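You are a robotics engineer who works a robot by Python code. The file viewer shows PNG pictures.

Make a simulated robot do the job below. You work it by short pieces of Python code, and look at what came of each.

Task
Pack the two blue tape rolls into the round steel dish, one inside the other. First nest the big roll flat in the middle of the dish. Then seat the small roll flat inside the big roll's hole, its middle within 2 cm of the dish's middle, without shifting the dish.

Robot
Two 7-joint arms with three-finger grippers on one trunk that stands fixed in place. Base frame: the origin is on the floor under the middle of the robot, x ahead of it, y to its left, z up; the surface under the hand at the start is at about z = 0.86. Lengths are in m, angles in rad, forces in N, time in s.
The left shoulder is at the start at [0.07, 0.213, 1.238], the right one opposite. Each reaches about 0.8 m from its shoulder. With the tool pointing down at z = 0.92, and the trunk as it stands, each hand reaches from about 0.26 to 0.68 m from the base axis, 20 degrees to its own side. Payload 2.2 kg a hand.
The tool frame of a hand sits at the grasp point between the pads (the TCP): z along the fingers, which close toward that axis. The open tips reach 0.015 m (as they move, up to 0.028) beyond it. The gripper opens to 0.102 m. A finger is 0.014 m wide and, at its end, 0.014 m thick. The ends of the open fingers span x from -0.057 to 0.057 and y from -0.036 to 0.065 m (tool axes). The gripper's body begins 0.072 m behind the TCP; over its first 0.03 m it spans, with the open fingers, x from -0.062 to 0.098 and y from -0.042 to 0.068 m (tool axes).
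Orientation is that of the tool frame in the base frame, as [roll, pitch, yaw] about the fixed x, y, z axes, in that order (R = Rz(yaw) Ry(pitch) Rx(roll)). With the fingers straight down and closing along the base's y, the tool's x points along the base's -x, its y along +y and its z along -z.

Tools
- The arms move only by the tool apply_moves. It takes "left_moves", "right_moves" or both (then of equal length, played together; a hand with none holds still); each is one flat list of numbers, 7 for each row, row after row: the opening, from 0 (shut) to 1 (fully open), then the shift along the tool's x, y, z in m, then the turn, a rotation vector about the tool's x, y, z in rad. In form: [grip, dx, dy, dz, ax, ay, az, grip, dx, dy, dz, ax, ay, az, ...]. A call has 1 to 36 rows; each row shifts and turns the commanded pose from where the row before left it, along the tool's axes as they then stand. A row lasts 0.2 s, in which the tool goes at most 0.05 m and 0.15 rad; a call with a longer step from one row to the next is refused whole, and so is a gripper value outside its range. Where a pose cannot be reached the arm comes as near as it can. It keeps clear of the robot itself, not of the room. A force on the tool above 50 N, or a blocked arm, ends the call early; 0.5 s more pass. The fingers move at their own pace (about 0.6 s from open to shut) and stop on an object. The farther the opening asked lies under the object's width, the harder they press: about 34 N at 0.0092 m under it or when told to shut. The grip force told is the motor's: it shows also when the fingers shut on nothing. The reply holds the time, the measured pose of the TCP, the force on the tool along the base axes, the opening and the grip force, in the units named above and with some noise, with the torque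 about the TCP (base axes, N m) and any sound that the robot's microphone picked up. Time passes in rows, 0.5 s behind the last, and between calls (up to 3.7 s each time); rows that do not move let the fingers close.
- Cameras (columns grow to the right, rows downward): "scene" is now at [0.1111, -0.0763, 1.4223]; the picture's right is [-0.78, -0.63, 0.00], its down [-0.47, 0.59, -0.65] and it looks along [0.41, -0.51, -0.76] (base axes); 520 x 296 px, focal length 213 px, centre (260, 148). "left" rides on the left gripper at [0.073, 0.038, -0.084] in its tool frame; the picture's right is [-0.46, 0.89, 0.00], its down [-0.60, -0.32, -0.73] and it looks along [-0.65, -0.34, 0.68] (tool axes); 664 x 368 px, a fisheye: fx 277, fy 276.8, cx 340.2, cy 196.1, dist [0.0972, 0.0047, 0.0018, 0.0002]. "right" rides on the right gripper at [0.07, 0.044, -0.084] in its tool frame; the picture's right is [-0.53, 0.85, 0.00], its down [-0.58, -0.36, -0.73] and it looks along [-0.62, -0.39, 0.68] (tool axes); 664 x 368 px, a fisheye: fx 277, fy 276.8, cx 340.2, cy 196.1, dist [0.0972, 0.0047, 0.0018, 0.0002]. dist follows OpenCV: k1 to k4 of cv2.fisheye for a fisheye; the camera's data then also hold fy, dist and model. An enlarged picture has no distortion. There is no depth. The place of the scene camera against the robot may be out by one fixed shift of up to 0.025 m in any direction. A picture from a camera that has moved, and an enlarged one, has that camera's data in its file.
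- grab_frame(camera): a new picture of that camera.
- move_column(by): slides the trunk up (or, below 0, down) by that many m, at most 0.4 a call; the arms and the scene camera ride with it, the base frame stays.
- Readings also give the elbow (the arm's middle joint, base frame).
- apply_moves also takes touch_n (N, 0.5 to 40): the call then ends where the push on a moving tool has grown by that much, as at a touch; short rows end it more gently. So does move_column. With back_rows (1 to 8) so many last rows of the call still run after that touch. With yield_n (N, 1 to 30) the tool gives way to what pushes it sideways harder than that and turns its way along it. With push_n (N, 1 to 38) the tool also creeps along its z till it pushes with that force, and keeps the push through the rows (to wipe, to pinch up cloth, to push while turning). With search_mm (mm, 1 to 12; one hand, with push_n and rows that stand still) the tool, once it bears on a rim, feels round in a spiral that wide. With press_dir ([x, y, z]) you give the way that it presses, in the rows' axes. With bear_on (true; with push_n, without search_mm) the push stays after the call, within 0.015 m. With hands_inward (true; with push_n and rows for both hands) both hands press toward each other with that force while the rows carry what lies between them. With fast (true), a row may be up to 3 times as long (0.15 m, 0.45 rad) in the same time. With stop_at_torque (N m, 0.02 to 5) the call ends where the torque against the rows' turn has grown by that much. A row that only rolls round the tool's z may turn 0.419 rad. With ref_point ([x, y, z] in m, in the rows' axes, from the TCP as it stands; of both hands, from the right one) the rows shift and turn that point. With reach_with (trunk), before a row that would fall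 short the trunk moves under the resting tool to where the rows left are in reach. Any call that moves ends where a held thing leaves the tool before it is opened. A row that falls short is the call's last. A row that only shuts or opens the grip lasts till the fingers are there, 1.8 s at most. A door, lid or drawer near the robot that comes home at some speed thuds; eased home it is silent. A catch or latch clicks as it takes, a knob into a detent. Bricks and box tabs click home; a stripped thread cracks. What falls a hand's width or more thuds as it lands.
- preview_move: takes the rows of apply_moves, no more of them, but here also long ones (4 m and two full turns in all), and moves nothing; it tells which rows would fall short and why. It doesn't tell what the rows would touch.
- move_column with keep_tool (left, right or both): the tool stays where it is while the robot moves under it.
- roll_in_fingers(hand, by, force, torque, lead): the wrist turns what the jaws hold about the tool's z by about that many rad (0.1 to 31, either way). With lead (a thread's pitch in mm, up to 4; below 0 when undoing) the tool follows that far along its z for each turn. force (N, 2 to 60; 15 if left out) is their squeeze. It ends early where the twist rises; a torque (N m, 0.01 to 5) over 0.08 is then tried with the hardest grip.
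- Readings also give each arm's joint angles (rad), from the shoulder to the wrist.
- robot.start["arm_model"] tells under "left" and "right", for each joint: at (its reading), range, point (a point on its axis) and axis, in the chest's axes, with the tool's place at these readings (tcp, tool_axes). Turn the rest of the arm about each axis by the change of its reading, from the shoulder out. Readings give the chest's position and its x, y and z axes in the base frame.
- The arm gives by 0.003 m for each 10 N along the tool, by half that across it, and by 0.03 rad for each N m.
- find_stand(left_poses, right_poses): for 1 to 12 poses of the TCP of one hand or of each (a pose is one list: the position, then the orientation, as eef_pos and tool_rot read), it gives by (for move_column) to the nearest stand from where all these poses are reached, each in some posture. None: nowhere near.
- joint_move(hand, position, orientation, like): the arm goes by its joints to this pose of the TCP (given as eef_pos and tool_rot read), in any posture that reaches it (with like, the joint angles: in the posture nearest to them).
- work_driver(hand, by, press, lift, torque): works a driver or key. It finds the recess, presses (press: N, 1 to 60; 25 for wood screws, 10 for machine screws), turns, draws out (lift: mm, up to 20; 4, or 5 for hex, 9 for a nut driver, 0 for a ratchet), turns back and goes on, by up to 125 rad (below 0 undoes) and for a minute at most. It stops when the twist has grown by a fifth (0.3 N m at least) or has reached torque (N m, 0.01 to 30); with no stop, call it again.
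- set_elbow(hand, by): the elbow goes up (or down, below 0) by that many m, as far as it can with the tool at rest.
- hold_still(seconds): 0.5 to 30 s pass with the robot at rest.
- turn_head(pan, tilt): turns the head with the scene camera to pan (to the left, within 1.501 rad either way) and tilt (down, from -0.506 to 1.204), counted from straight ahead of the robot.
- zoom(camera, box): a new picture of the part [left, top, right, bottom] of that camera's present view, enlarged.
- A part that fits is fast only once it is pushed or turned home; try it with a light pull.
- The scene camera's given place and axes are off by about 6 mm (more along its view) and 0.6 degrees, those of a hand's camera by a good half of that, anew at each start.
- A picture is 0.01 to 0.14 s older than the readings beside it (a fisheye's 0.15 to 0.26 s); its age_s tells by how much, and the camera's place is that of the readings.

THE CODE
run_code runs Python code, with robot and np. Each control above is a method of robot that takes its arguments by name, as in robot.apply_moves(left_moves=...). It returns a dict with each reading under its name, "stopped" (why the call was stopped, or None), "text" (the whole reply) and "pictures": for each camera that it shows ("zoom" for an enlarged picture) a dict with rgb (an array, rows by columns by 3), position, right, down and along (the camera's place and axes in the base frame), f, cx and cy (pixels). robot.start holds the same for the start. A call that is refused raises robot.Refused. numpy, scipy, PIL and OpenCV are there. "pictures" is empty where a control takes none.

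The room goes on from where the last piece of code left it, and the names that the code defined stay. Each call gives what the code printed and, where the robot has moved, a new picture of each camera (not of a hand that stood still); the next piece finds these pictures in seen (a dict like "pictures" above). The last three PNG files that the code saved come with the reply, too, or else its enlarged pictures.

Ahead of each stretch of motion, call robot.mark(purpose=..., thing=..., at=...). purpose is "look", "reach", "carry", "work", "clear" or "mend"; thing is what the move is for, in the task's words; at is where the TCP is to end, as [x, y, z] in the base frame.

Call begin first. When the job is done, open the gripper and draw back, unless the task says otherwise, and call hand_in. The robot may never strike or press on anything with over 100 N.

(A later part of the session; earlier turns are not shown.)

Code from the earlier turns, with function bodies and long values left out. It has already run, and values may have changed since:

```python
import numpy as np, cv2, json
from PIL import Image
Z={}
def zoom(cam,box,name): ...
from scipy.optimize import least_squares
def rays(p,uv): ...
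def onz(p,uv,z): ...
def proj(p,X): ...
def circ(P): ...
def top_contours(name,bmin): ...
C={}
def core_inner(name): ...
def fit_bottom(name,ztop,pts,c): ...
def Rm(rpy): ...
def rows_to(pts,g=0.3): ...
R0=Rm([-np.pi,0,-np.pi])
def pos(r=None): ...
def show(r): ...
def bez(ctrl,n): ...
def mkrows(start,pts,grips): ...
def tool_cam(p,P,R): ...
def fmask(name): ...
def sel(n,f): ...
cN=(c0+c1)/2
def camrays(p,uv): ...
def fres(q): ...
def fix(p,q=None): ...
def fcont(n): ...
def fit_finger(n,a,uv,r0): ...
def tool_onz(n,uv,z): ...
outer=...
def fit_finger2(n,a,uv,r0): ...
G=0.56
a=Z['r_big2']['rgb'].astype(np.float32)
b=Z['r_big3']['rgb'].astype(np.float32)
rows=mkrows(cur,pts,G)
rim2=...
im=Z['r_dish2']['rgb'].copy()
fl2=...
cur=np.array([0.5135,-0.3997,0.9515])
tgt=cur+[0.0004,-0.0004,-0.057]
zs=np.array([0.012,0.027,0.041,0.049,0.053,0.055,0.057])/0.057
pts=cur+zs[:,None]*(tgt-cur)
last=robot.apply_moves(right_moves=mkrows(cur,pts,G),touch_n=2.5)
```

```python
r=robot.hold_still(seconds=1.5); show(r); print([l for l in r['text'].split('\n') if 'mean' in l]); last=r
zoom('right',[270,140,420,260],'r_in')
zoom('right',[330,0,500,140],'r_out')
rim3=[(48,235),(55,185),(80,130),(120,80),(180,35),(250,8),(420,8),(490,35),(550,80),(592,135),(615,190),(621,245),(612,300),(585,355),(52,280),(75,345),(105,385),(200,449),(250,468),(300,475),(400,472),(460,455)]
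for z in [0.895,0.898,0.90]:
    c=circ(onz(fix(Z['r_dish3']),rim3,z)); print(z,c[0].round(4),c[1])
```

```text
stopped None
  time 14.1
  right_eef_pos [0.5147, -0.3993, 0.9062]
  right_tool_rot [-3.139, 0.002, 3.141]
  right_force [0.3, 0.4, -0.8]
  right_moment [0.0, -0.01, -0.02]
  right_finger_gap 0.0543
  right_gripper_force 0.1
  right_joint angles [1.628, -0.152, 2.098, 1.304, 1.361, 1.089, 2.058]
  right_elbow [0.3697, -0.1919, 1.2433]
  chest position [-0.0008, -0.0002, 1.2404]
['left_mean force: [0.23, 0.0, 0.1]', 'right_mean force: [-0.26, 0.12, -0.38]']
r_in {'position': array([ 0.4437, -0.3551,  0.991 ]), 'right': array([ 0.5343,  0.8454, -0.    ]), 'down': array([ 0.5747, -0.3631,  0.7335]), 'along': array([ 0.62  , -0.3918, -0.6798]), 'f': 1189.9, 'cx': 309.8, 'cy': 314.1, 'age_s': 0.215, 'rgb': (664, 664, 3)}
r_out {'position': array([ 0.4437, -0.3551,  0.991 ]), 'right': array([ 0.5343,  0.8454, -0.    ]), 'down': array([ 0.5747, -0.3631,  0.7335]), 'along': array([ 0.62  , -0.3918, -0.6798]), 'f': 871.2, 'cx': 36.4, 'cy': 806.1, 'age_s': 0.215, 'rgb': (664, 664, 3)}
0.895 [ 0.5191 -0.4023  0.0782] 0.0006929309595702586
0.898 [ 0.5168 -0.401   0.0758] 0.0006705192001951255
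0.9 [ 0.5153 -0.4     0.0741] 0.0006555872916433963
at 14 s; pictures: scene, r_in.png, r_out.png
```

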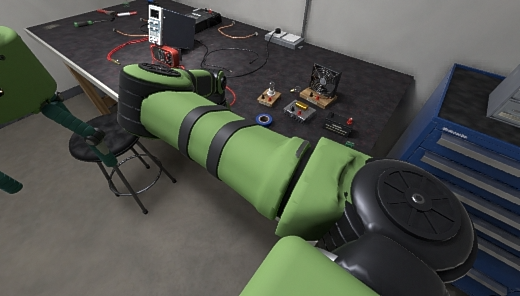

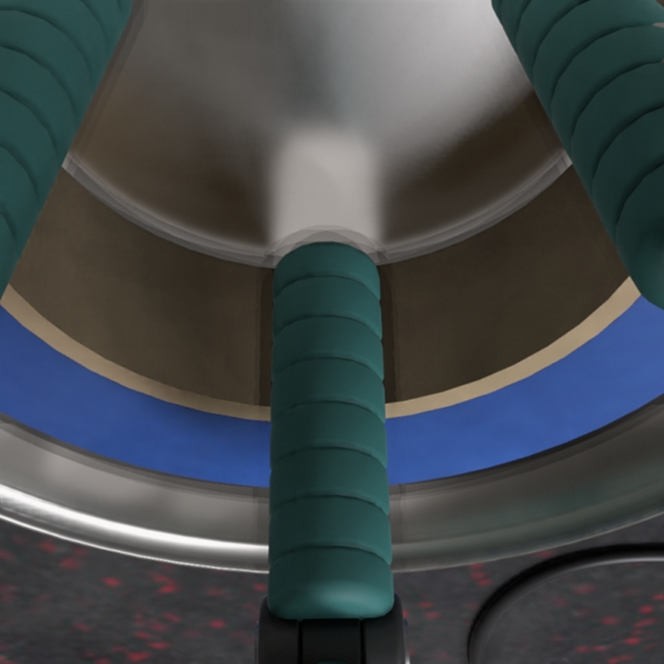

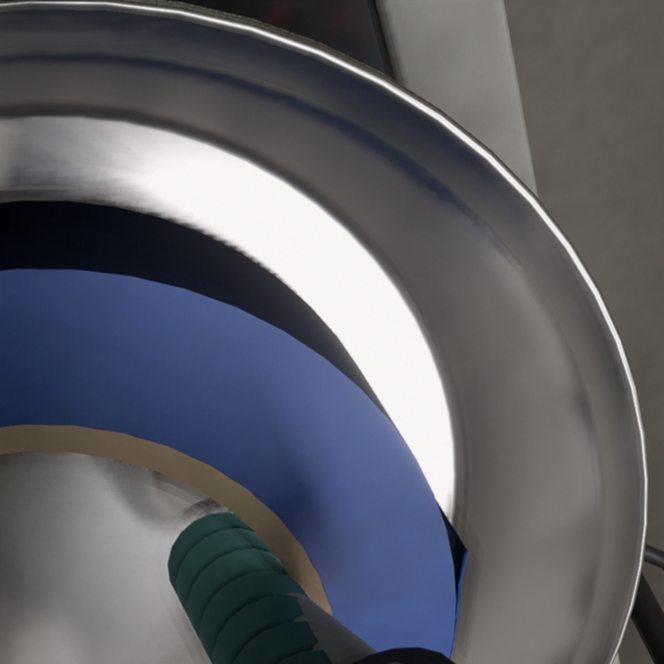

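```python
zoom('right',[78,165,178,255],'r_small3')
C['r_small3']=top_contours('r_small3',105)
for z in [0.876,0.878,0.88]:
    print(z,[circ(onz(fix(Z[n]),C[n][k],z))[0].round(4) for n in ['r_small2','r_small3'] for k in (0,1)])
cur=np.array([0.5140,-0.3995,0.9065])
up=cur+[0,0,0.03]
pts=np.vstack([[cur]*3,cur+[0,0,0.008],up])
tgt=np.array([0.4795,-0.5885,0.922])
p2=bez([up,[0.514,-0.405,0.965],[0.49,-0.53,0.96],[0.4795,-0.5885,0.95],tgt],9)
rowsA=mkrows(cur,pts,[0.48,0.38,0.30,0.28,0.24])
rowsB=mkrows(up,p2,[0.18,0.12,0.07,0.03,0.03,0.03,0.03,0.03,0.03])
print(p2.round(3))
print(robot.preview_move(right_moves=rowsA+rowsB)['text'])
```

```text
r_small3 {'position': array([ 0.4437, -0.3551,  0.991 ]), 'right': array([ 0.5343,  0.8454, -0.    ]), 'down': array([ 0.5747, -0.3631,  0.7335]), 'along': array([ 0.62  , -0.3918, -0.6798]), 'f': 1138.8, 'cx': 1389.9, 'cy': 257.3, 'age_s': 0.215, 'rgb': (664, 664, 3)}
0.876 [array([ 0.4817, -0.5939,  0.0308]), array([ 0.4818, -0.594 ,  0.0205]), array([ 0.4814, -0.5909,  0.0306]), array([ 0.4814, -0.591 ,  0.0204])]
0.878 [array([ 0.4813, -0.591 ,  0.0305]), array([ 0.4813, -0.5911,  0.0203]), array([ 0.4808, -0.5868,  0.0301]), array([ 0.4808, -0.587 ,  0.02  ])]
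0.88 [array([ 0.4809, -0.5881,  0.0301]), array([ 0.4809, -0.5882,  0.02  ]), array([ 0.4802, -0.5828,  0.0296]), array([ 0.4802, -0.583 ,  0.0197])]
[[ 0.513 -0.406  0.945]
 [ 0.51  -0.424  0.951]
 [ 0.505 -0.45   0.955]
 [ 0.499 -0.481  0.956]
 [ 0.493 -0.513  0.955]
 [ 0.488 -0.544  0.95 ]
 [ 0.483 -0.57   0.943]
 [ 0.48  -0.585  0.932]
 [ 0.48  -0.588  0.922]]
every row is in reach
at 14 s; pictures: scene, r_small3.png
```

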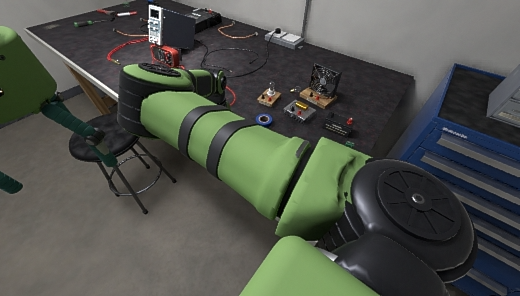

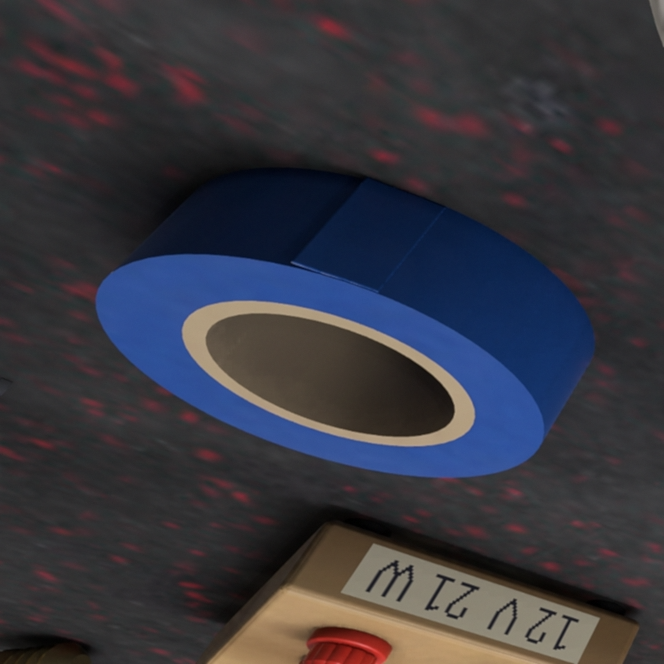

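```python
robot.mark(purpose='clear',thing='big blue tape roll',at=[float(x) for x in up])
last=robot.apply_moves(right_moves=rowsA); show(last)
zoom('right',[170,0,515,345],'r_dish4')
if last['stopped'] is None:
    robot.mark(purpose='reach',thing='small blue tape roll',at=[0.4795,-0.5885,0.891])
    last=robot.apply_moves(right_moves=rowsB); show(last)
    zoom('right',[265,60,425,220],'r_small4')
```

```text
stopped None
  time 15.9
  right_eef_pos [0.5141, -0.3984, 0.9394]
  right_tool_rot [-3.139, 0.002, 3.141]
  right_force [0.5, -0.5, -0.9]
  right_moment [0.01, 0.0, 0.03]
  right_finger_gap 0.0219
  right_gripper_force 0.1
  right_joint angles [1.689, -0.178, 2.068, 1.349, 1.335, 1.136, 2.053]
  right_elbow [0.3705, -0.1848, 1.2623]
  chest position [-0.0009, -0.0002, 1.2404]
  > right joints allow a turn about the tool's z of: [0.873, -5.236]
r_dish4 {'position': array([ 0.4448, -0.3542,  1.0223]), 'right': array([0.533 , 0.8461, 0.0015]), 'down': array([ 0.5752, -0.3638,  0.7326]), 'along': array([ 0.6204, -0.3896, -0.6807]), 'f': 420.0, 'cx': 326.4, 'cy': 386.2, 'age_s': 0.212, 'rgb': (664, 664, 3)}
stopped None
  time 18.3
  right_eef_pos [0.4786, -0.5896, 0.9228]
  right_tool_rot [3.14, -0.005, -3.139]
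  right_force [-1.1, 0.5, -0.1]
  right_moment [0.0, -0.03, -0.03]
  right_finger_gap 0.0019
  right_gripper_force 0.1
  right_joint angles [1.501, 0.438, 1.997, 0.677, 1.29, 1.279, 2.056]
  right_elbow [0.3328, -0.3668, 1.2103]
  chest position [-0.0009, -0.0003, 1.2404]
  > right joints allow a turn about the tool's z of: [0.873, -5.061]
r_small4 {'position': array([ 0.4093, -0.5458,  1.0095]), 'right': array([ 0.5332,  0.846 , -0.0012]), 'down': array([ 0.5813, -0.3654,  0.727 ]), 'along': array([ 0.6146, -0.3884, -0.6866]), 'f': 1060.8, 'cx': 311.2, 'cy': 568.3, 'age_s': 0.216, 'rgb': (664, 664, 3)}
at 18 s; pictures: scene, right, r_dish4.png, r_small4.png
```

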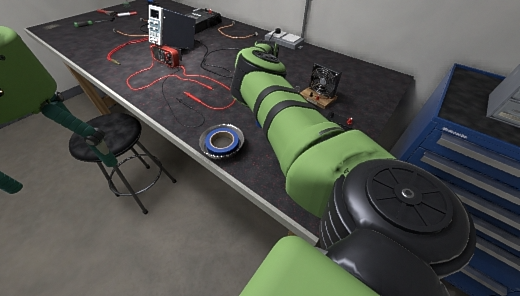

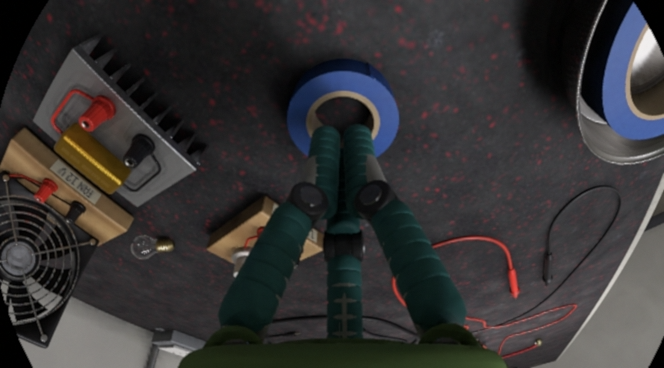

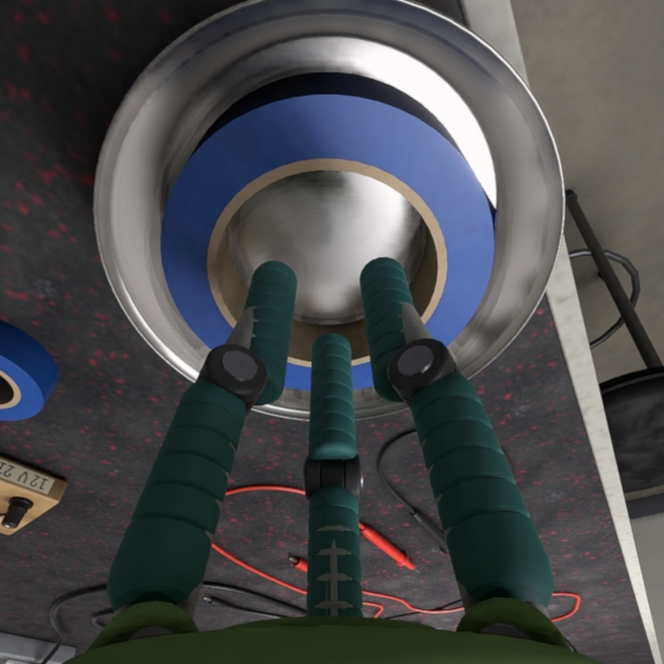

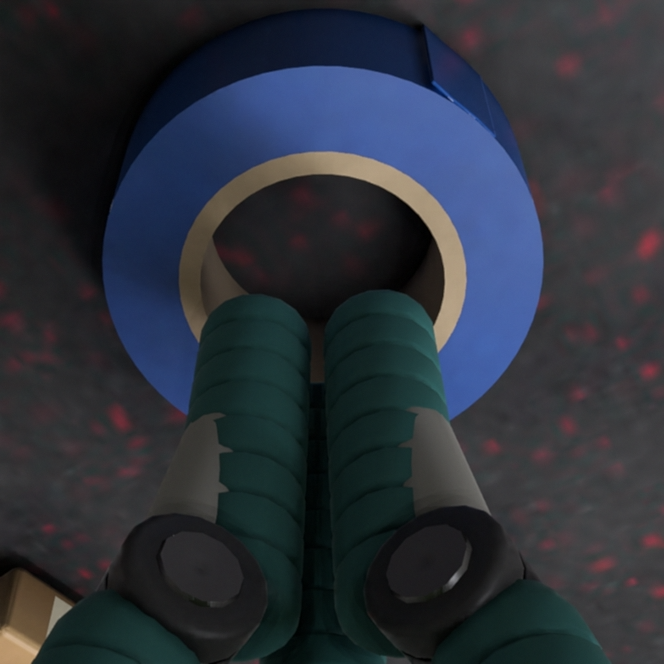

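```python
n='r_small4'
im=Z[n]['rgb'].astype(int)
m=((im[...,2]>88)&(im[...,2]-im[...,0]>35)&(im[...,2]>im[...,1]*1.3)).astype(np.uint8)
cs,_=cv2.findContours(m,cv2.RETR_CCOMP,cv2.CHAIN_APPROX_NONE)
P=max(cs,key=len)[:,0].astype(float)
rr=np.hypot(P[:,0]-322,(P[:,1]-275)*1.08)
o4=P[(rr>205)&((P[:,0]<180)|(P[:,0]>460)|(P[:,1]<200))]; i4=P[(rr<150)&(P[:,1]<335)]
for z in [0.042,0.044,0.046,0.048]:
    print(z,circ(tool_onz(n,o4,z)),circ(tool_onz(n,i4,z))[0].round(4))
h4=[(320,174),(280,180),(245,199),(218,229),(203,270),(204,305),(360,180),(400,200),(430,235),(444,275),(440,315)]
print('hole',circ(tool_onz(n,h4,0.045)))
fcont(n)
print(fit_finger2(n,330,sel(n,lambda u,v:(u<305)&(v<400)&((v<340)|(u<220))),0.008))
print(fit_finger2(n,90,sel(n,lambda u,v:(u>328)&(v<400)&((v<335)|(u>420))),0.008))
for z in [0.874,0.876,0.878]:
    print(z,circ(onz(fix(Z[n]),o4,z))[0].round(4))
print('tcp from cam',Z[n]['position']-R0@cN)
b4=[(320,9),(250,20),(190,55),(150,105),(380,15),(490,90),(515,140)]
c=circ(tool_onz(n,o4,0.045))[0]
print('bottom',least_squares(lambda q:np.linalg.norm(tool_onz(n,b4,q[0])[:,:2]-c[:2],axis=1)-c[2],[0.064],loss='soft_l1',f_scale=0.0002).x)
# far finger lean when the big roll was held
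print(fit_finger2('r_big2',210,sel('r_big2',lambda u,v:(u>295)&(u<375)&(v>430)&(v<600)),0.03))
```

```text
0.042 (array([-0.00033463,  0.00153209,  0.02904563]), np.float64(0.0007574827001996826)) [-0.0006 -0.0001  0.02  ]
0.044 (array([-0.00139002,  0.00090393,  0.02950519]), np.float64(0.0007697422016557673)) [-0.0017 -0.0008  0.0203]
0.046 (array([-0.00244542,  0.00027573,  0.02996477]), np.float64(0.0007820058915406224)) [-0.0028 -0.0014  0.0206]
0.048 (array([-0.00350083, -0.00035249,  0.03042437]), np.float64(0.0007942736345844829)) [-0.0038 -0.0021  0.0209]
hole (array([-0.00227077, -0.00066117,  0.01689883]), np.float64(0.00015657149927246152))
(array([0.0084, 0.0262, 0.038 ]), np.float64(7e-05))
(array([0.0085, 0.0264, 0.0202]), np.float64(7e-05))
0.874 [ 0.4831 -0.5915  0.031 ]
0.876 [ 0.482  -0.5909  0.0306]
0.878 [ 0.481  -0.5902  0.0301]
tcp from cam [ 0.47858919 -0.5903993   0.925308  ]
bottom [0.06336732]
(array([0.0251, 0.0238, 0.3103]), np.float64(0.0002))
at 18 s; pictures: none, as the robot has not moved
```

```python
om=[(320,66),(250,77),(190,107),(140,160),(110,220),(103,265),(112,320),(140,370),(185,413),(390,74),(450,100),(505,150),(535,210),(543,265),(532,325),(500,380),(455,417)]
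for z in [0.044,0.045,0.046]: print(z,circ(tool_onz(n,om,z)))
cur=np.array([0.4786,-0.5898,0.9232])
tgt=cur+[0.0017,-0.0009,-0.0325]
pts=np.array([cur+[0.0015,-0.0008,-0.006],cur+[0.0017,-0.0009,-0.014],cur+[0.0017,-0.0009,-0.023],cur+[0.0017,-0.0009,-0.029],tgt])
robot.mark(purpose='reach',thing='small blue tape roll',at=[float(x) for x in tgt])
last=robot.apply_moves(right_moves=mkrows(cur,pts,0.03),touch_n=5); show(last)
zoom('right',[265,70,425,230],'r_small5')
if last['stopped'] is None:
    G2=0.125
    last=robot.apply_moves(right_moves=mkrows(tgt,[tgt]*2,[0.08,G2])); show(last)
    zoom('right',[265,70,425,230],'r_small6')
```

```text
0.044 (array([-0.00178725, -0.00021666,  0.03011558]), np.float64(0.00014397323546719624))
0.045 (array([-0.00231734, -0.00053732,  0.03034894]), np.float64(0.00014509877517175155))
0.046 (array([-0.00284742, -0.00085799,  0.0305823 ]), np.float64(0.00014622455796656453))
stopped None
  time 20.1
  right_eef_pos [0.481, -0.5901, 0.8904]
  right_tool_rot [-3.141, -0.005, -3.139]
  right_force [-0.5, 0.7, -0.6]
  right_moment [-0.02, 0.0, 0.0]
  right_finger_gap 0.0019
  right_gripper_force 0.1
  right_joint angles [1.401, 0.487, 2.03, 0.538, 1.312, 1.253, 2.121]
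  right_elbow [0.3207, -0.3768, 1.1863]
  chest position [-0.0008, -0.0003, 1.2404]
  > right joints allow a turn about the tool's z of: [0.873, -5.061]
r_small5 {'position': array([ 0.4102, -0.5456,  0.9742]), 'right': array([ 0.5323,  0.8465, -0.003 ]), 'down': array([ 0.5814, -0.3629,  0.7282]), 'along': array([ 0.6154, -0.3894, -0.6853]), 'f': 1070.0, 'cx': 311.0, 'cy': 527.1, 'age_s': 0.217, 'rgb': (664, 664, 3)}
stopped None
  time 20.6
  right_eef_pos [0.4808, -0.5902, 0.8908]
  right_tool_rot [3.14, -0.004, -3.139]
  right_force [-0.4, 0.2, 1.7]
  right_moment [0.0, -0.03, -0.01]
  right_finger_gap 0.0096
  right_gripper_force 0.1
  right_joint angles [1.403, 0.489, 2.03, 0.541, 1.314, 1.253, 2.117]
  right_elbow [0.3175, -0.3775, 1.1842]
  chest position [-0.001, -0.0001, 1.2405]
  > right joints allow a turn about the tool's z of: [0.873, -5.061]
r_small6 {'position': array([ 0.4111, -0.5462,  0.9763]), 'right': array([0.5321, 0.8467, 0.    ]), 'down': array([ 0.5803, -0.3646,  0.7283]), 'along': array([ 0.6166, -0.3874, -0.6853]), 'f': 1070.0, 'cx': 311.0, 'cy': 527.1, 'age_s': 0.233, 'rgb': (664, 664, 3)}
at 21 s; pictures: scene, right, r_small5.png, r_small6.png
```

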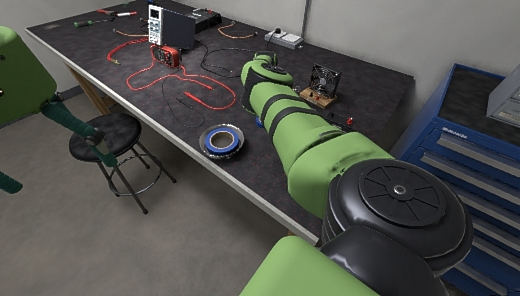

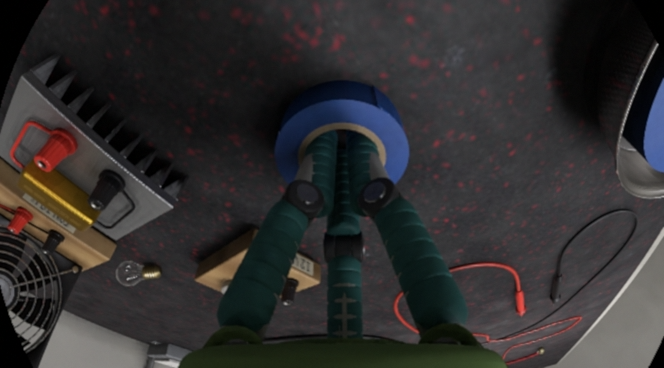

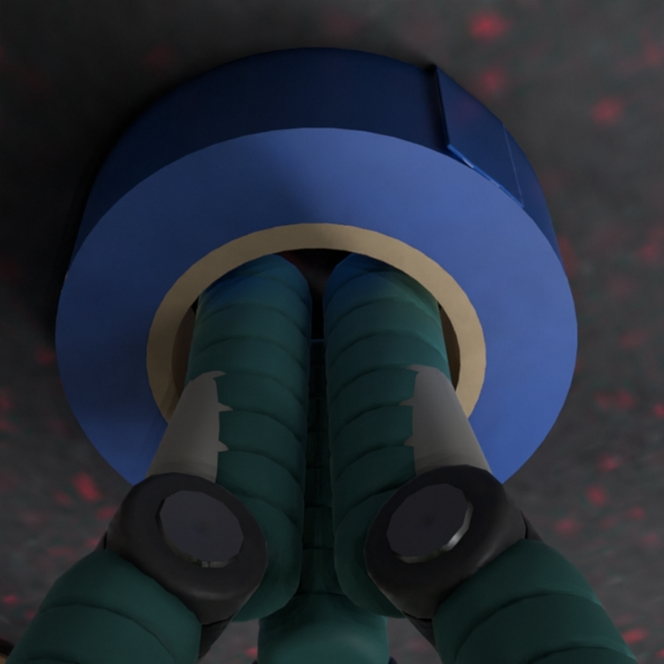

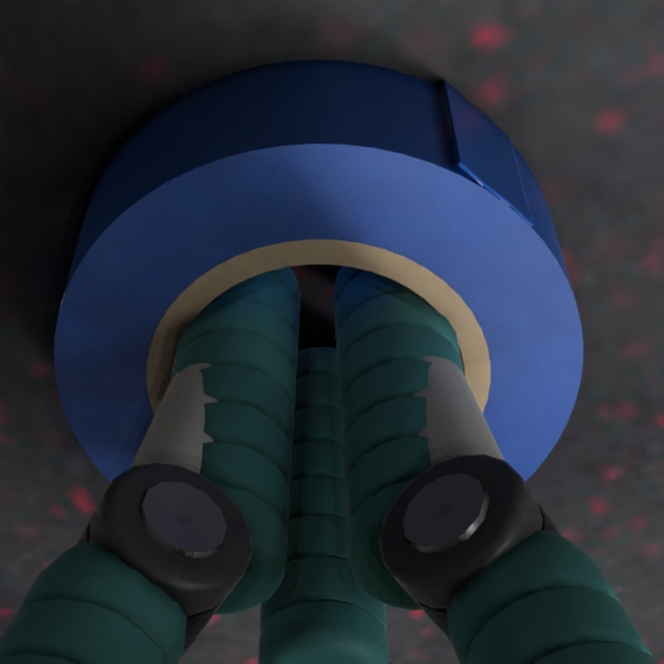

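```python
cur=np.array([0.4806,-0.5903,0.8908])
tgt=cur+[0.0,0.001,0.015]
robot.mark(purpose='carry',thing='small blue tape roll',at=[0.514,-0.400,0.901])
last=robot.apply_moves(right_moves=mkrows(cur,bez([cur,tgt],3),G2)); show(last)
zoom('right',[265,70,425,230],'r_small7')
```

```text
stopped None
  time 21.6
  right_eef_pos [0.4796, -0.5873, 0.9063]
  right_tool_rot [3.14, -0.004, -3.139]
  right_force [-0.3, 0.0, -1.3]
  right_moment [0.02, -0.04, 0.01]
  right_finger_gap 0.0096
  right_gripper_force 0.1
  right_joint angles [1.454, 0.45, 2.014, 0.63, 1.307, 1.26, 2.077]
  right_elbow [0.3262, -0.367, 1.1971]
  chest position [-0.0007, -0.0002, 1.2404]
  > right joints allow a turn about the tool's z of: [0.873, -5.061]
r_small7 {'position': array([ 0.41  , -0.5448,  0.9909]), 'right': array([0.5322, 0.8467, 0.0009]), 'down': array([ 0.5794, -0.3651,  0.7288]), 'along': array([ 0.6173, -0.3873, -0.6848]), 'f': 1070.0, 'cx': 311.0, 'cy': 527.1, 'age_s': 0.212, 'rgb': (664, 664, 3)}
at 22 s; pictures: scene, right, r_small7.png
```

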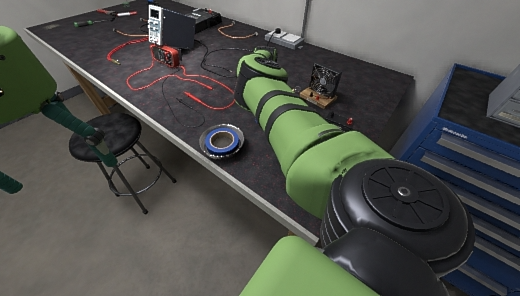

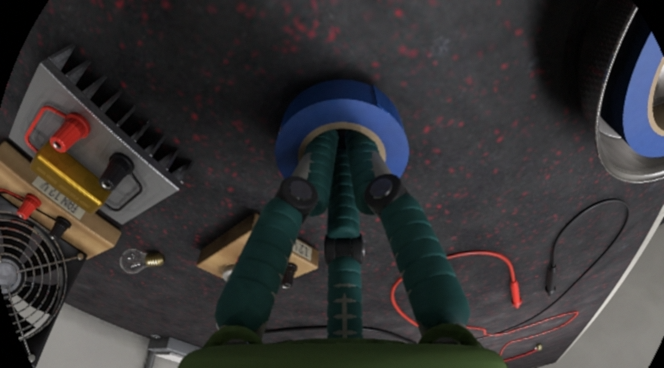

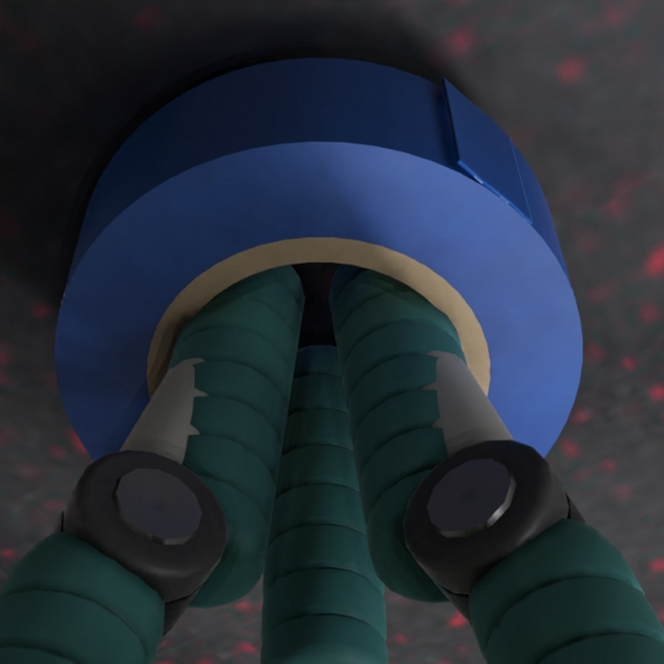

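```python
om7=[(315,141),(240,152),(170,183),(110,235),(66,295),(55,360),(66,410),(390,150),(460,178),(530,222),(568,280),(583,345),(573,405)]
for z in [0.010,0.012,0.014]: print(z,circ(tool_onz('r_small7',om7,z)))
o,i=top_contours('r_dish4',110)
oo=[(328,94),(260,105),(205,140),(172,190),(161,245),(170,295),(195,340),(395,105),(450,138),(483,185),(495,240),(485,290),(462,335),(300,389),(365,388)]
for z in [0.892,0.894,0.896]: print(z,circ(onz(fix(Z['r_dish4']),oo,z)))
print(Z['r_dish4']['position']-R0@cN)
cur=np.array([0.4800,-0.5883,0.9063])
tgt=np.array([0.514,-0.4005,0.941])
pts=bez([cur,[0.481,-0.584,0.965],[0.495,-0.52,0.96],[0.513,-0.405,0.962],tgt],11)
print(pts.round(3))
last=robot.apply_moves(right_moves=mkrows(cur,pts,G2)); show(last)
zoom('right',[190,0,495,305],'r_dish5')
```

```text
0.01 (array([0.00088436, 0.00061918, 0.02943319]), np.float64(0.00021606944133290882))
0.012 (array([-0.0004985 , -0.00023406,  0.03005277]), np.float64(0.00022066726871612264))
0.014 (array([-0.00188134, -0.0010873 ,  0.03067235]), np.float64(0.00022526730831927492))
0.892 (array([ 0.51982471, -0.40267546,  0.05809242]), np.float64(0.0006861143213990293))
0.894 (array([ 0.51872204, -0.40199002,  0.05720769]), np.float64(0.0006753774292771565))
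0.896 (array([ 0.51761937, -0.40130456,  0.05632294]), np.float64(0.0006646461497878522))
[ 0.51408919 -0.3987993   0.938108  ]
[[ 0.48  -0.587  0.915]
 [ 0.481 -0.582  0.928]
 [ 0.484 -0.568  0.942]
 [ 0.489 -0.545  0.951]
 [ 0.494 -0.519  0.956]
 [ 0.499 -0.491  0.958]
 [ 0.503 -0.464  0.957]
 [ 0.507 -0.439  0.955]
 [ 0.511 -0.42   0.952]
 [ 0.513 -0.406  0.947]
 [ 0.514 -0.4    0.941]]
stopped None
  time 24.2
  right_eef_pos [0.5131, -0.4005, 0.9395]
  right_tool_rot [3.141, -0.002, -3.141]
  right_force [0.4, 0.1, -0.2]
  right_moment [0.01, -0.02, 0.0]
  right_finger_gap 0.0096
  right_gripper_force 0.0
  right_joint angles [1.688, -0.176, 2.056, 1.347, 1.335, 1.152, 2.049]
  right_elbow [0.3717, -0.1866, 1.2648]
  chest position [0.0013, 0.0002, 1.2387]
  > right joints allow a turn about the tool's z of: [0.873, -5.236]
r_dish5 {'position': array([ 0.4436, -0.3575,  1.0235]), 'right': array([ 5.329e-01,  8.461e-01, -3.000e-04]), 'down': array([ 0.5789, -0.3644,  0.7294]), 'along': array([ 0.6171, -0.3889, -0.6841]), 'f': 487.3, 'cx': 326.0, 'cy': 438.2, 'age_s': 0.226, 'rgb': (664, 664, 3)}
at 24 s; pictures: scene, right, r_dish5.png
```

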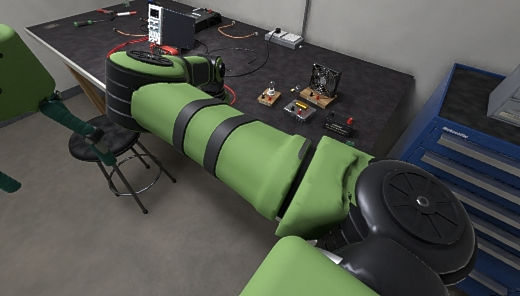

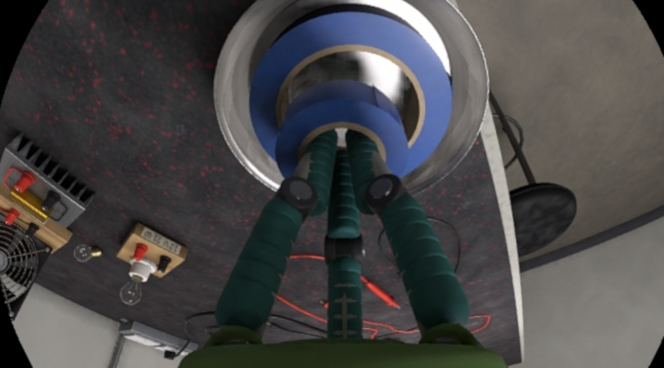

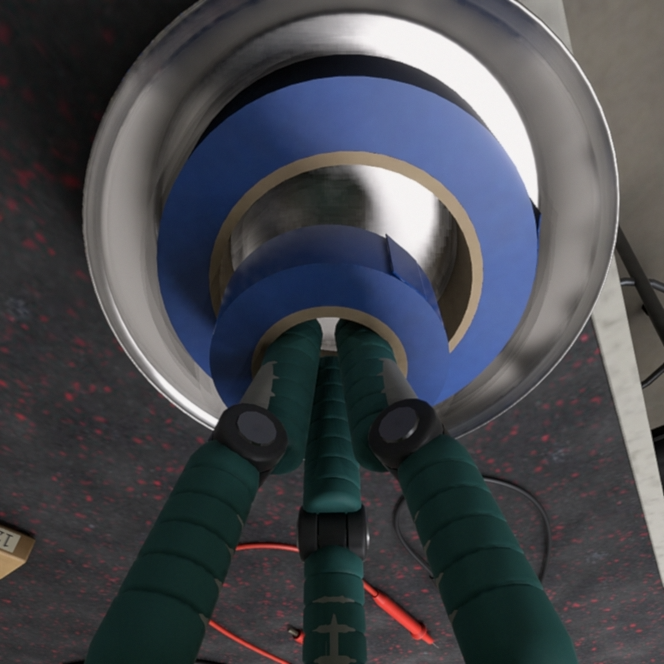

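```python
n='r_dish5'
ob=[(350,75),(280,87),(220,123),(178,180),(158,245),(165,305),(190,352),(420,88),(475,120),(517,170),(537,230),(533,290),(505,348),(470,382)]
cb_=[(345,151),(290,161),(245,192),(216,240),(209,285),(400,160),(445,187),(474,228),(483,275),(474,315),(455,347)]
for z in [0.041,0.043,0.045,0.047]: print(z,circ(tool_onz(n,ob,z)),circ(tool_onz(n,cb_,z))[0].round(4))
rim5=[(195,3),(150,45),(112,100),(88,170),(82,225),(92,285),(125,350),(170,398),(215,430),(530,8),(570,52),(600,105),(617,170),(617,230),(600,300),(560,360),(510,408),(455,441)]
for z in [0.038,0.040,0.042]: print('rim',z,circ(tool_onz(n,rim5,z)))
os_=[(330,263),(280,273),(235,303),(212,345),(212,385),(380,272),(420,297),(445,338),(449,375)]
print('small',circ(tool_onz(n,os_,0.0125)))
```

```text
0.041 (array([0.00059725, 0.00623745, 0.05273928]), np.float64(0.00029549354201995596)) [0.0007 0.0058 0.0388]
0.043 (array([-0.0004502 ,  0.0056829 ,  0.05357616]), np.float64(0.0003002222216610966)) [-0.0004  0.0053  0.0394]
0.045 (array([-0.00149763,  0.00512834,  0.05441304]), np.float64(0.00030495250993936964)) [-0.0014  0.0047  0.04  ]
0.047 (array([-0.00254506,  0.00457377,  0.05524993]), np.float64(0.00030968439229172776)) [-0.0025  0.0041  0.0406]
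rim 0.038 (array([0.00141032, 0.00724023, 0.07032256]), np.float64(0.00042509855002526145))
rim 0.04 (array([0.00035008, 0.0066881 , 0.07146548]), np.float64(0.00043209908565739857))
rim 0.042 (array([-0.00071015,  0.00613598,  0.0726084 ]), np.float64(0.00043910016197569484))
small (array([-0.00129667, -0.00074049,  0.03042604]), np.float64(0.000266499296395437))
at 24 s; pictures: none, as the robot has not moved
```

```python
cur=np.array([0.5131,-0.4010,0.9395])
off=np.array([0.0011,0.0048,0])
pts=np.array([cur+0.8*off+[0,0,-0.004],cur+off+[0,0,-0.012],cur+off+[0,0,-0.024],cur+off+[0,0,-0.033],cur+off+[0,0,-0.037],cur+off+[0,0,-0.0395],cur+off+[0,0,-0.042]])
robot.mark(purpose='carry',thing='small blue tape roll',at=[float(x) for x in cur+off+[0,0,-0.039]])
last=robot.apply_moves(right_moves=mkrows(cur,pts,G2),touch_n=2.5); show(last)
zoom('right',[190,0,495,305],'r_dish6')
```

```text
stopped stopped in row 7 (right hand): the force on the tool changed by as much as was asked; the commanded pose now lies on the row's line, as far along as the tool got
  time 26.6
  right_eef_pos [0.5152, -0.3973, 0.9049]
  right_tool_rot [3.14, -0.001, -3.141]
  right_force [-0.6, 0.2, -0.8]
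  right_moment [-0.04, 0.06, 0.05]
  right_finger_gap 0.0096
  right_gripper_force 0.0
  right_joint angles [1.618, -0.164, 2.08, 1.299, 1.375, 1.105, 2.065]
  right_elbow [0.3704, -0.1891, 1.2386]
  chest position [0.0013, -0.0, 1.2387]
  > right joints allow a turn about the tool's z of: [0.873, -5.236]
  > stopped in row 7 (right hand): the force on the tool changed by as much as was asked; the commanded pose now lies on the row's line, as far along as the tool got
r_dish6 {'position': array([ 0.4464, -0.3527,  0.9891]), 'right': array([5.340e-01, 8.455e-01, 3.000e-04]), 'down': array([ 0.5782, -0.3654,  0.7295]), 'along': array([ 0.6169, -0.3894, -0.6839]), 'f': 487.3, 'cx': 326.0, 'cy': 438.2, 'age_s': 0.229, 'rgb': (664, 664, 3)}
at 27 s; pictures: scene, right, r_dish6.png
```

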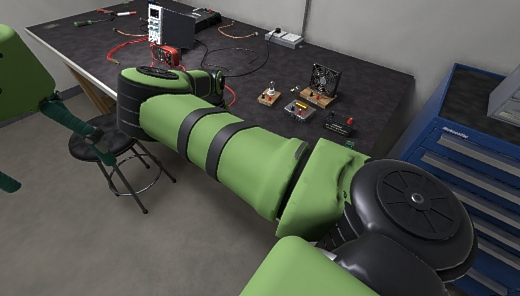

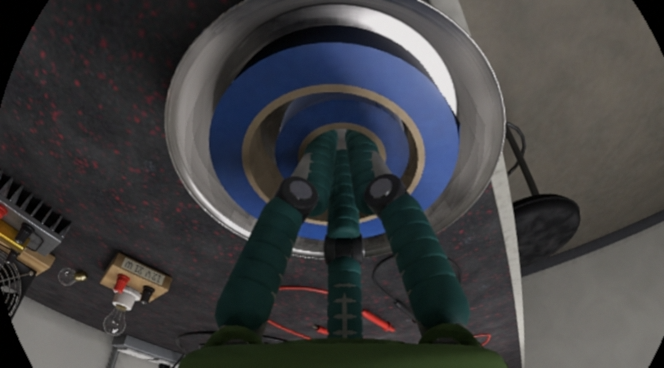

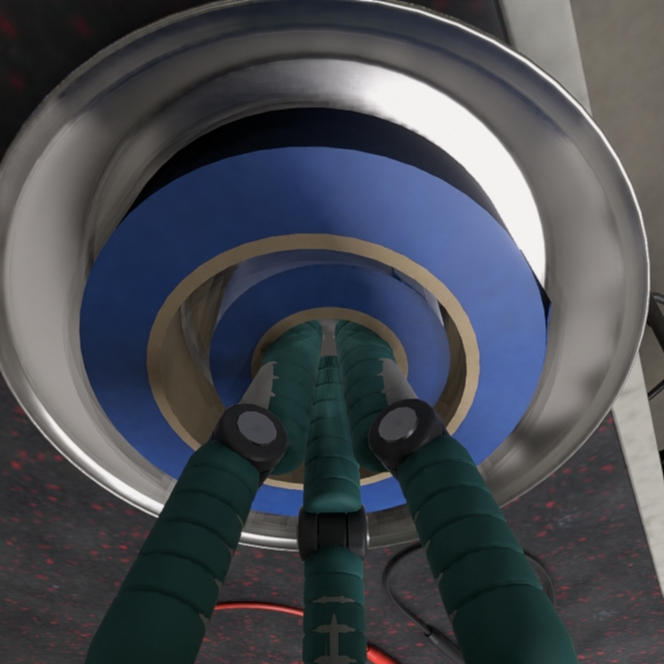

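```python
n='r_dish6'
ob6=[(315,146),(240,155),(170,183),(115,232),(85,290),(80,345),(97,405),(130,450),(175,478),(390,156),(460,187),(515,235),(545,295),(547,345),(528,405),(490,452),(290,513),(385,508)]
for z in [0.006,0.008,0.010,0.012,0.014]: print(z,circ(tool_onz(n,ob6,z)))
os6=[(330,263),(280,273),(235,303),(212,345),(212,385),(380,272),(420,297),(445,338),(449,375)]
print('small',circ(tool_onz(n,os6,0.0125)))
# heights of the rolls from close views
c=circ(tool_onz('r_small7',om7,0.0125))[0]
print('small bottom',least_squares(lambda q:np.linalg.norm(tool_onz('r_small7',[(315,57),(250,67),(180,98),(380,62)],q[0])[:,:2]-c[:2],axis=1)-c[2],[0.03]).x)
c=circ(tool_onz('r_big3',outer,0.012))[0]
print('big bottom',c,least_squares(lambda q:np.linalg.norm(tool_onz('r_big3',[(335,72),(260,83),(190,115),(410,82),(480,117)],q[0])[:,:2]-c[:2],axis=1)-c[2],[0.037]).x)
```

```text
0.006 (array([ 0.00141621, -0.00349743,  0.05409535]), np.float64(0.0007126526965541685))
0.008 (array([-1.75433673e-05, -4.47796603e-03,  5.52832013e-02]), np.float64(0.0007284391922577422))
0.01 (array([-0.00145131, -0.00545851,  0.05647107]), np.float64(0.0007442267205620559))
0.012 (array([-0.0028851 , -0.00643905,  0.05765894]), np.float64(0.0007600156219080121))
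0.014 (array([-0.0043189 , -0.0074196 ,  0.05884683]), np.float64(0.0007758058596100471))
small (array([-0.00129667, -0.00074049,  0.03042604]), np.float64(0.000266499296395437))
small bottom [0.03203155]
big bottom [-0.0027596  -0.00125156  0.05553842] [0.0404493]
at 27 s; pictures: none, as the robot has not moved
```

```python
zoom('left',[180,110,275,195],'l_dish7')
zoom('right',[150,0,520,290],'r_dish7')
Image.fromarray(np.hstack([Z['l_dish']['rgb'],Z['l_dish7']['rgb']])).save('m.png')
Image.fromarray(Z['r_dish7']['rgb']).save('r_dish7.png')
```

```text
l_dish7 {'position': array([ 0.3347, -0.0335,  1.3075]), 'right': array([ 0.464 ,  0.8858, -0.    ]), 'down': array([ 0.6051, -0.317 ,  0.7303]), 'along': array([ 0.6469, -0.3389, -0.6832]), 'f': 1636.8, 'cx': 1054.4, 'cy': 618.9, 'age_s': 0.202, 'rgb': (664, 664, 3)}
r_dish7 {'position': array([ 0.4464, -0.3527,  0.9891]), 'right': array([5.340e-01, 8.455e-01, 3.000e-04]), 'down': array([ 0.5782, -0.3654,  0.7295]), 'along': array([ 0.6169, -0.3894, -0.6839]), 'f': 384.5, 'cx': 343.8, 'cy': 433.5, 'age_s': 0.229, 'rgb': (664, 664, 3)}
at 27 s; pictures: l_dish7.png, m.png, r_dish7.png
```

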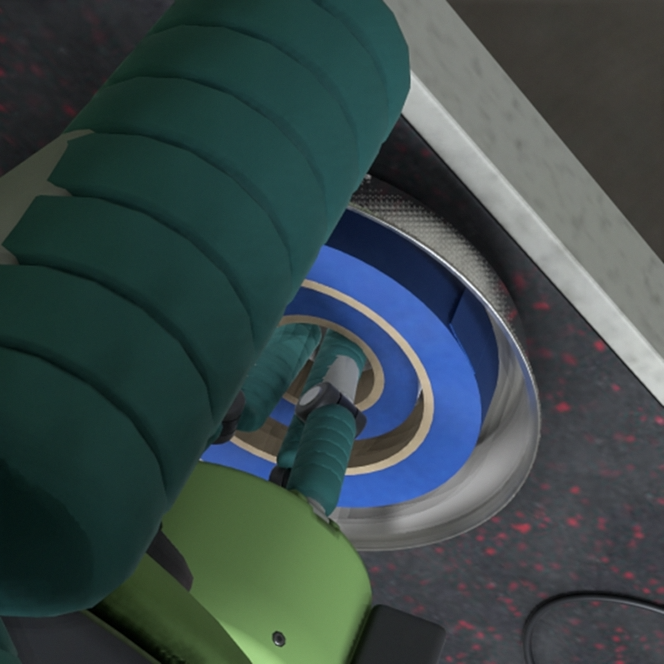

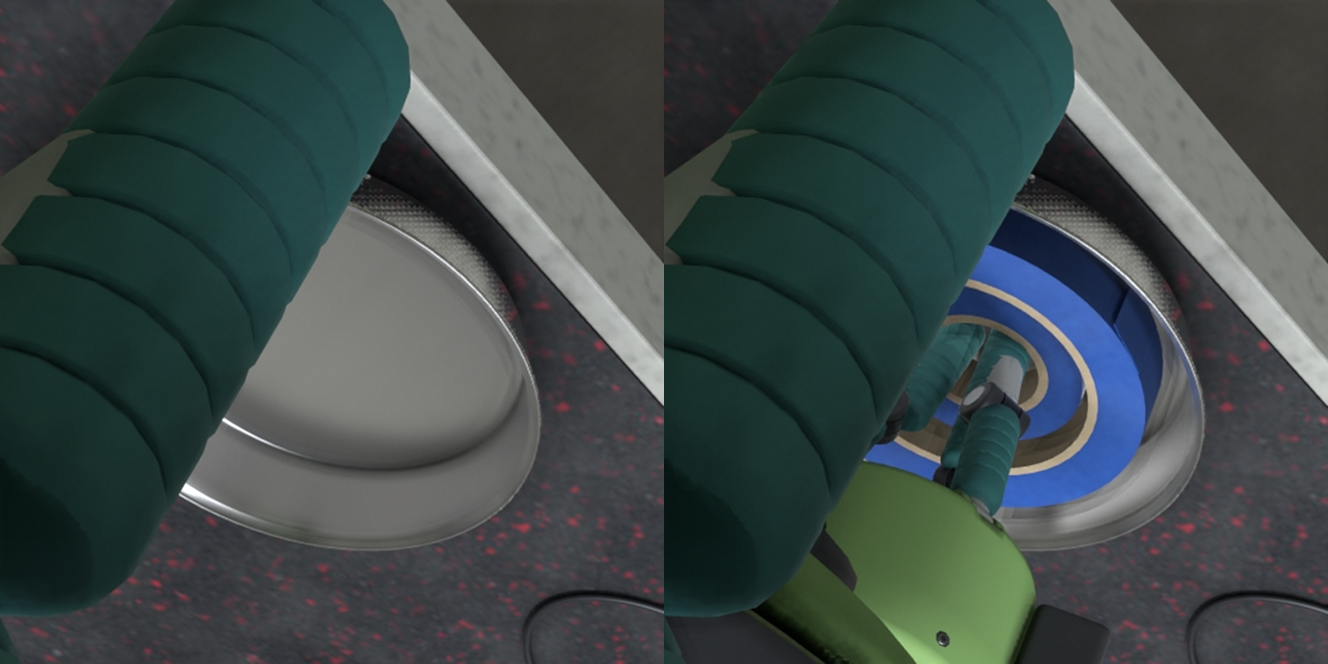

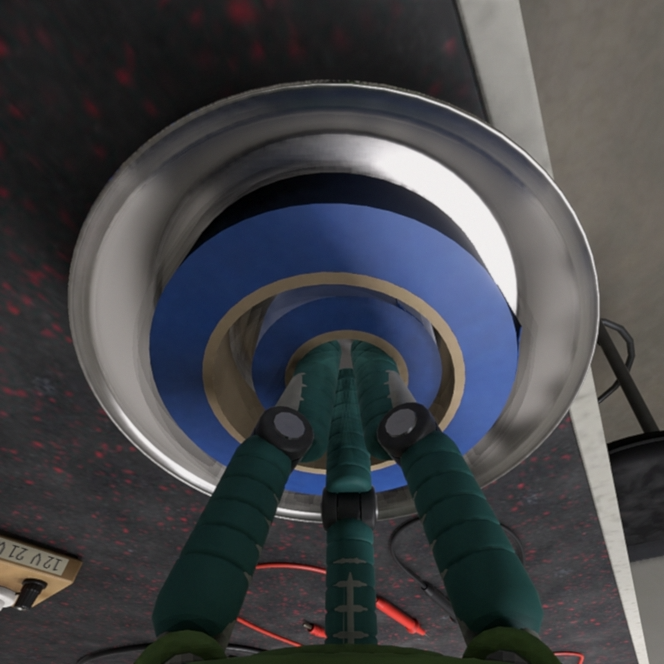

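```python
cur=np.array([0.5152,-0.3973,0.9049])
dn=cur+[0,-0.0015,-0.003]
robot.mark(purpose='carry',thing='small blue tape roll',at=[float(x) for x in dn])
last=robot.apply_moves(right_moves=mkrows(cur,[cur+[0,-0.001,-0.002],dn],G2)); show(last)
up=dn+[0,0,0.035]
robot.mark(purpose='clear',thing='small blue tape roll',at=[0.43,-0.47,1.07])
pts=[dn,dn,dn+[0,0,0.005],dn+[0,0,0.016],up]
last=robot.apply_moves(right_moves=mkrows(dn,pts,[0.07,0.03,0.03,0.03,0.03])); show(last)
zoom('right',[190,0,495,305],'r_dish8')
```

```text
stopped None
  time 27.4
  right_eef_pos [0.5155, -0.3967, 0.904]
  right_tool_rot [3.14, -0.001, -3.141]
  right_force [1.3, 0.3, 4.0]
  right_moment [0.02, -0.05, 0.01]
  right_finger_gap 0.0096
  right_gripper_force 0.1
  right_joint angles [1.616, -0.161, 2.08, 1.295, 1.377, 1.105, 2.061]
  right_elbow [0.3745, -0.1901, 1.2404]
  chest position [0.0009, 0.0006, 1.2388]
  > right joints allow a turn about the tool's z of: [0.873, -5.236]
stopped None
  time 29.1
  right_eef_pos [0.5154, -0.3961, 0.938]
  right_tool_rot [-3.141, 0.0, -3.14]
  right_force [-0.8, 0.1, 1.4]
  right_moment [0.01, 0.0, 0.01]
  right_finger_gap 0.0004
  right_gripper_force 0.9
  right_joint angles [1.681, -0.187, 2.049, 1.347, 1.349, 1.154, 2.053]
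  right_elbow [0.3746, -0.1846, 1.2562]
  chest position [0.0009, 0.0003, 1.2387]
  > right joints allow a turn about the tool's z of: [0.873, -5.236]
r_dish8 {'position': array([ 0.4449, -0.3528,  1.023 ]), 'right': array([5.332e-01, 8.460e-01, 8.000e-04]), 'down': array([ 0.5767, -0.3642,  0.7313]), 'along': array([ 0.619 , -0.3894, -0.6821]), 'f': 487.3, 'cx': 326.0, 'cy': 438.2, 'age_s': 0.22, 'rgb': (664, 664, 3)}
at 29 s; pictures: scene, right, r_dish8.png
```

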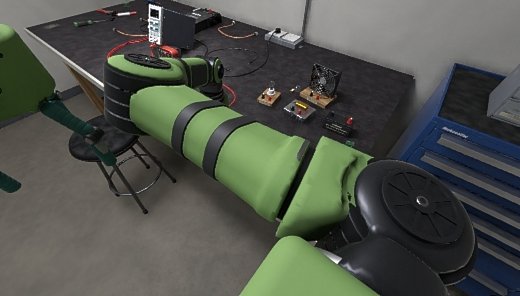

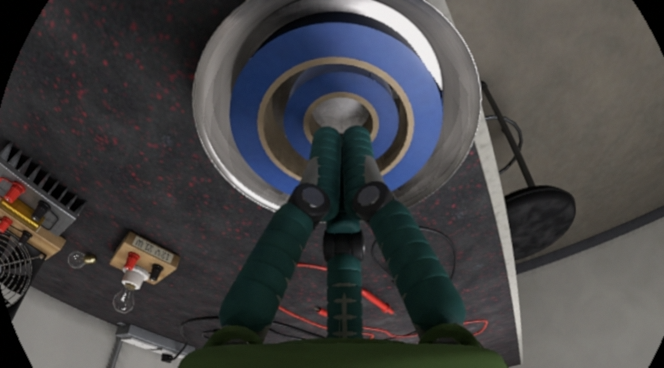

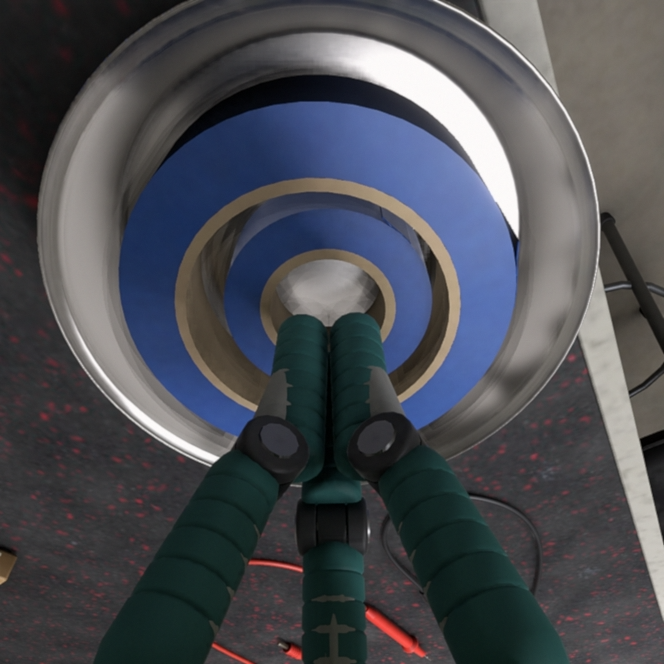

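```python
cur=np.array([0.5154,-0.3965,0.938])
tgt=np.array([0.42,-0.53,1.07])
pts=bez([cur,[0.512,-0.40,1.02],tgt],8)
rows=mkrows(cur,pts,[0.03,0.2,0.45,0.7,0.9,1,1,1])
robot.mark(purpose='clear',thing='small blue tape roll',at=[float(x) for x in tgt])
last=robot.apply_moves(right_moves=rows); show(last)
zoom('scene',[185,110,260,172],'s_end')
zoom('left',[180,110,275,195],'l_end')
Image.fromarray(np.hstack([Z['s_dish']['rgb'],Z['s_end']['rgb']])).save('m.png')
n='r_dish8'
ob8=[(320,100),(250,112),(185,148),(138,205),(119,275),(128,335),(165,395),(215,428),(390,110),(450,143),(495,195),(516,260),(511,325),(480,383),(435,421)]
os8=[(328,208),(285,217),(248,243),(227,280),(226,320),(245,356),(372,216),(408,243),(430,283),(430,320),(412,356)]
rim8=[(180,5),(115,55),(65,125),(38,215),(48,295),(85,370),(140,430),(205,465),(455,5),(520,52),(570,118),(597,195),(597,275),(572,350),(525,410),(460,455)]
def byrad(n,pts,r):
    f=least_squares(lambda q:circ(tool_onz(n,pts,q[0]))[0][2]-r,[0.045],diff_step=1e-2); return f.x.round(4),circ(tool_onz(n,pts,f.x[0]))[0].round(4)
print('big',byrad(n,ob8,0.0553),'small',byrad(n,os8,0.0303),'rim',byrad(n,rim8,0.0745))
```

```text
stopped None
  time 31.2
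  right_eef_pos [0.4217, -0.5321, 1.0694]
  right_tool_rot [3.137, 0.0, -3.137]
  right_force [0.0, -0.9, -0.7]
  right_moment [0.0, 0.02, 0.01]
  right_finger_gap 0.1
  right_gripper_force 0.0
  right_joint angles [1.932, 0.087, 1.845, 1.422, 1.161, 1.346, 1.726]
  right_elbow [0.3519, -0.2708, 1.3377]
  chest position [0.0013, 0.0002, 1.2384]
  > right joints allow a turn about the tool's z of: [1.222, -5.236]
s_end {'position': array([ 0.1112, -0.0762,  1.423 ]), 'right': array([-7.805e-01, -6.251e-01,  1.000e-04]), 'down': array([-0.4734,  0.591 , -0.6532]), 'along': array([ 0.4082, -0.5099, -0.7572]), 'f': 1017.0, 'cx': 439.0, 'cy': 181.4, 'age_s': 0.042, 'rgb': (296, 520, 3)}
l_end {'position': array([ 0.3346, -0.0334,  1.3076]), 'right': array([ 4.641e-01,  8.858e-01, -1.000e-04]), 'down': array([ 0.605 , -0.3169,  0.7306]), 'along': array([ 0.6471, -0.3391, -0.6829]), 'f': 1636.8, 'cx': 1054.4, 'cy': 618.9, 'age_s': 0.173, 'rgb': (664, 664, 3)}
big (array([0.0351]), array([-0.    , -0.0035,  0.0553])) small (array([0.04]), array([-0.0004, -0.0005,  0.0303])) rim (array([0.0338]), array([-0.0004, -0.0031,  0.0745]))
at 31 s; pictures: scene, right, s_end.png, l_end.png, m.png
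```

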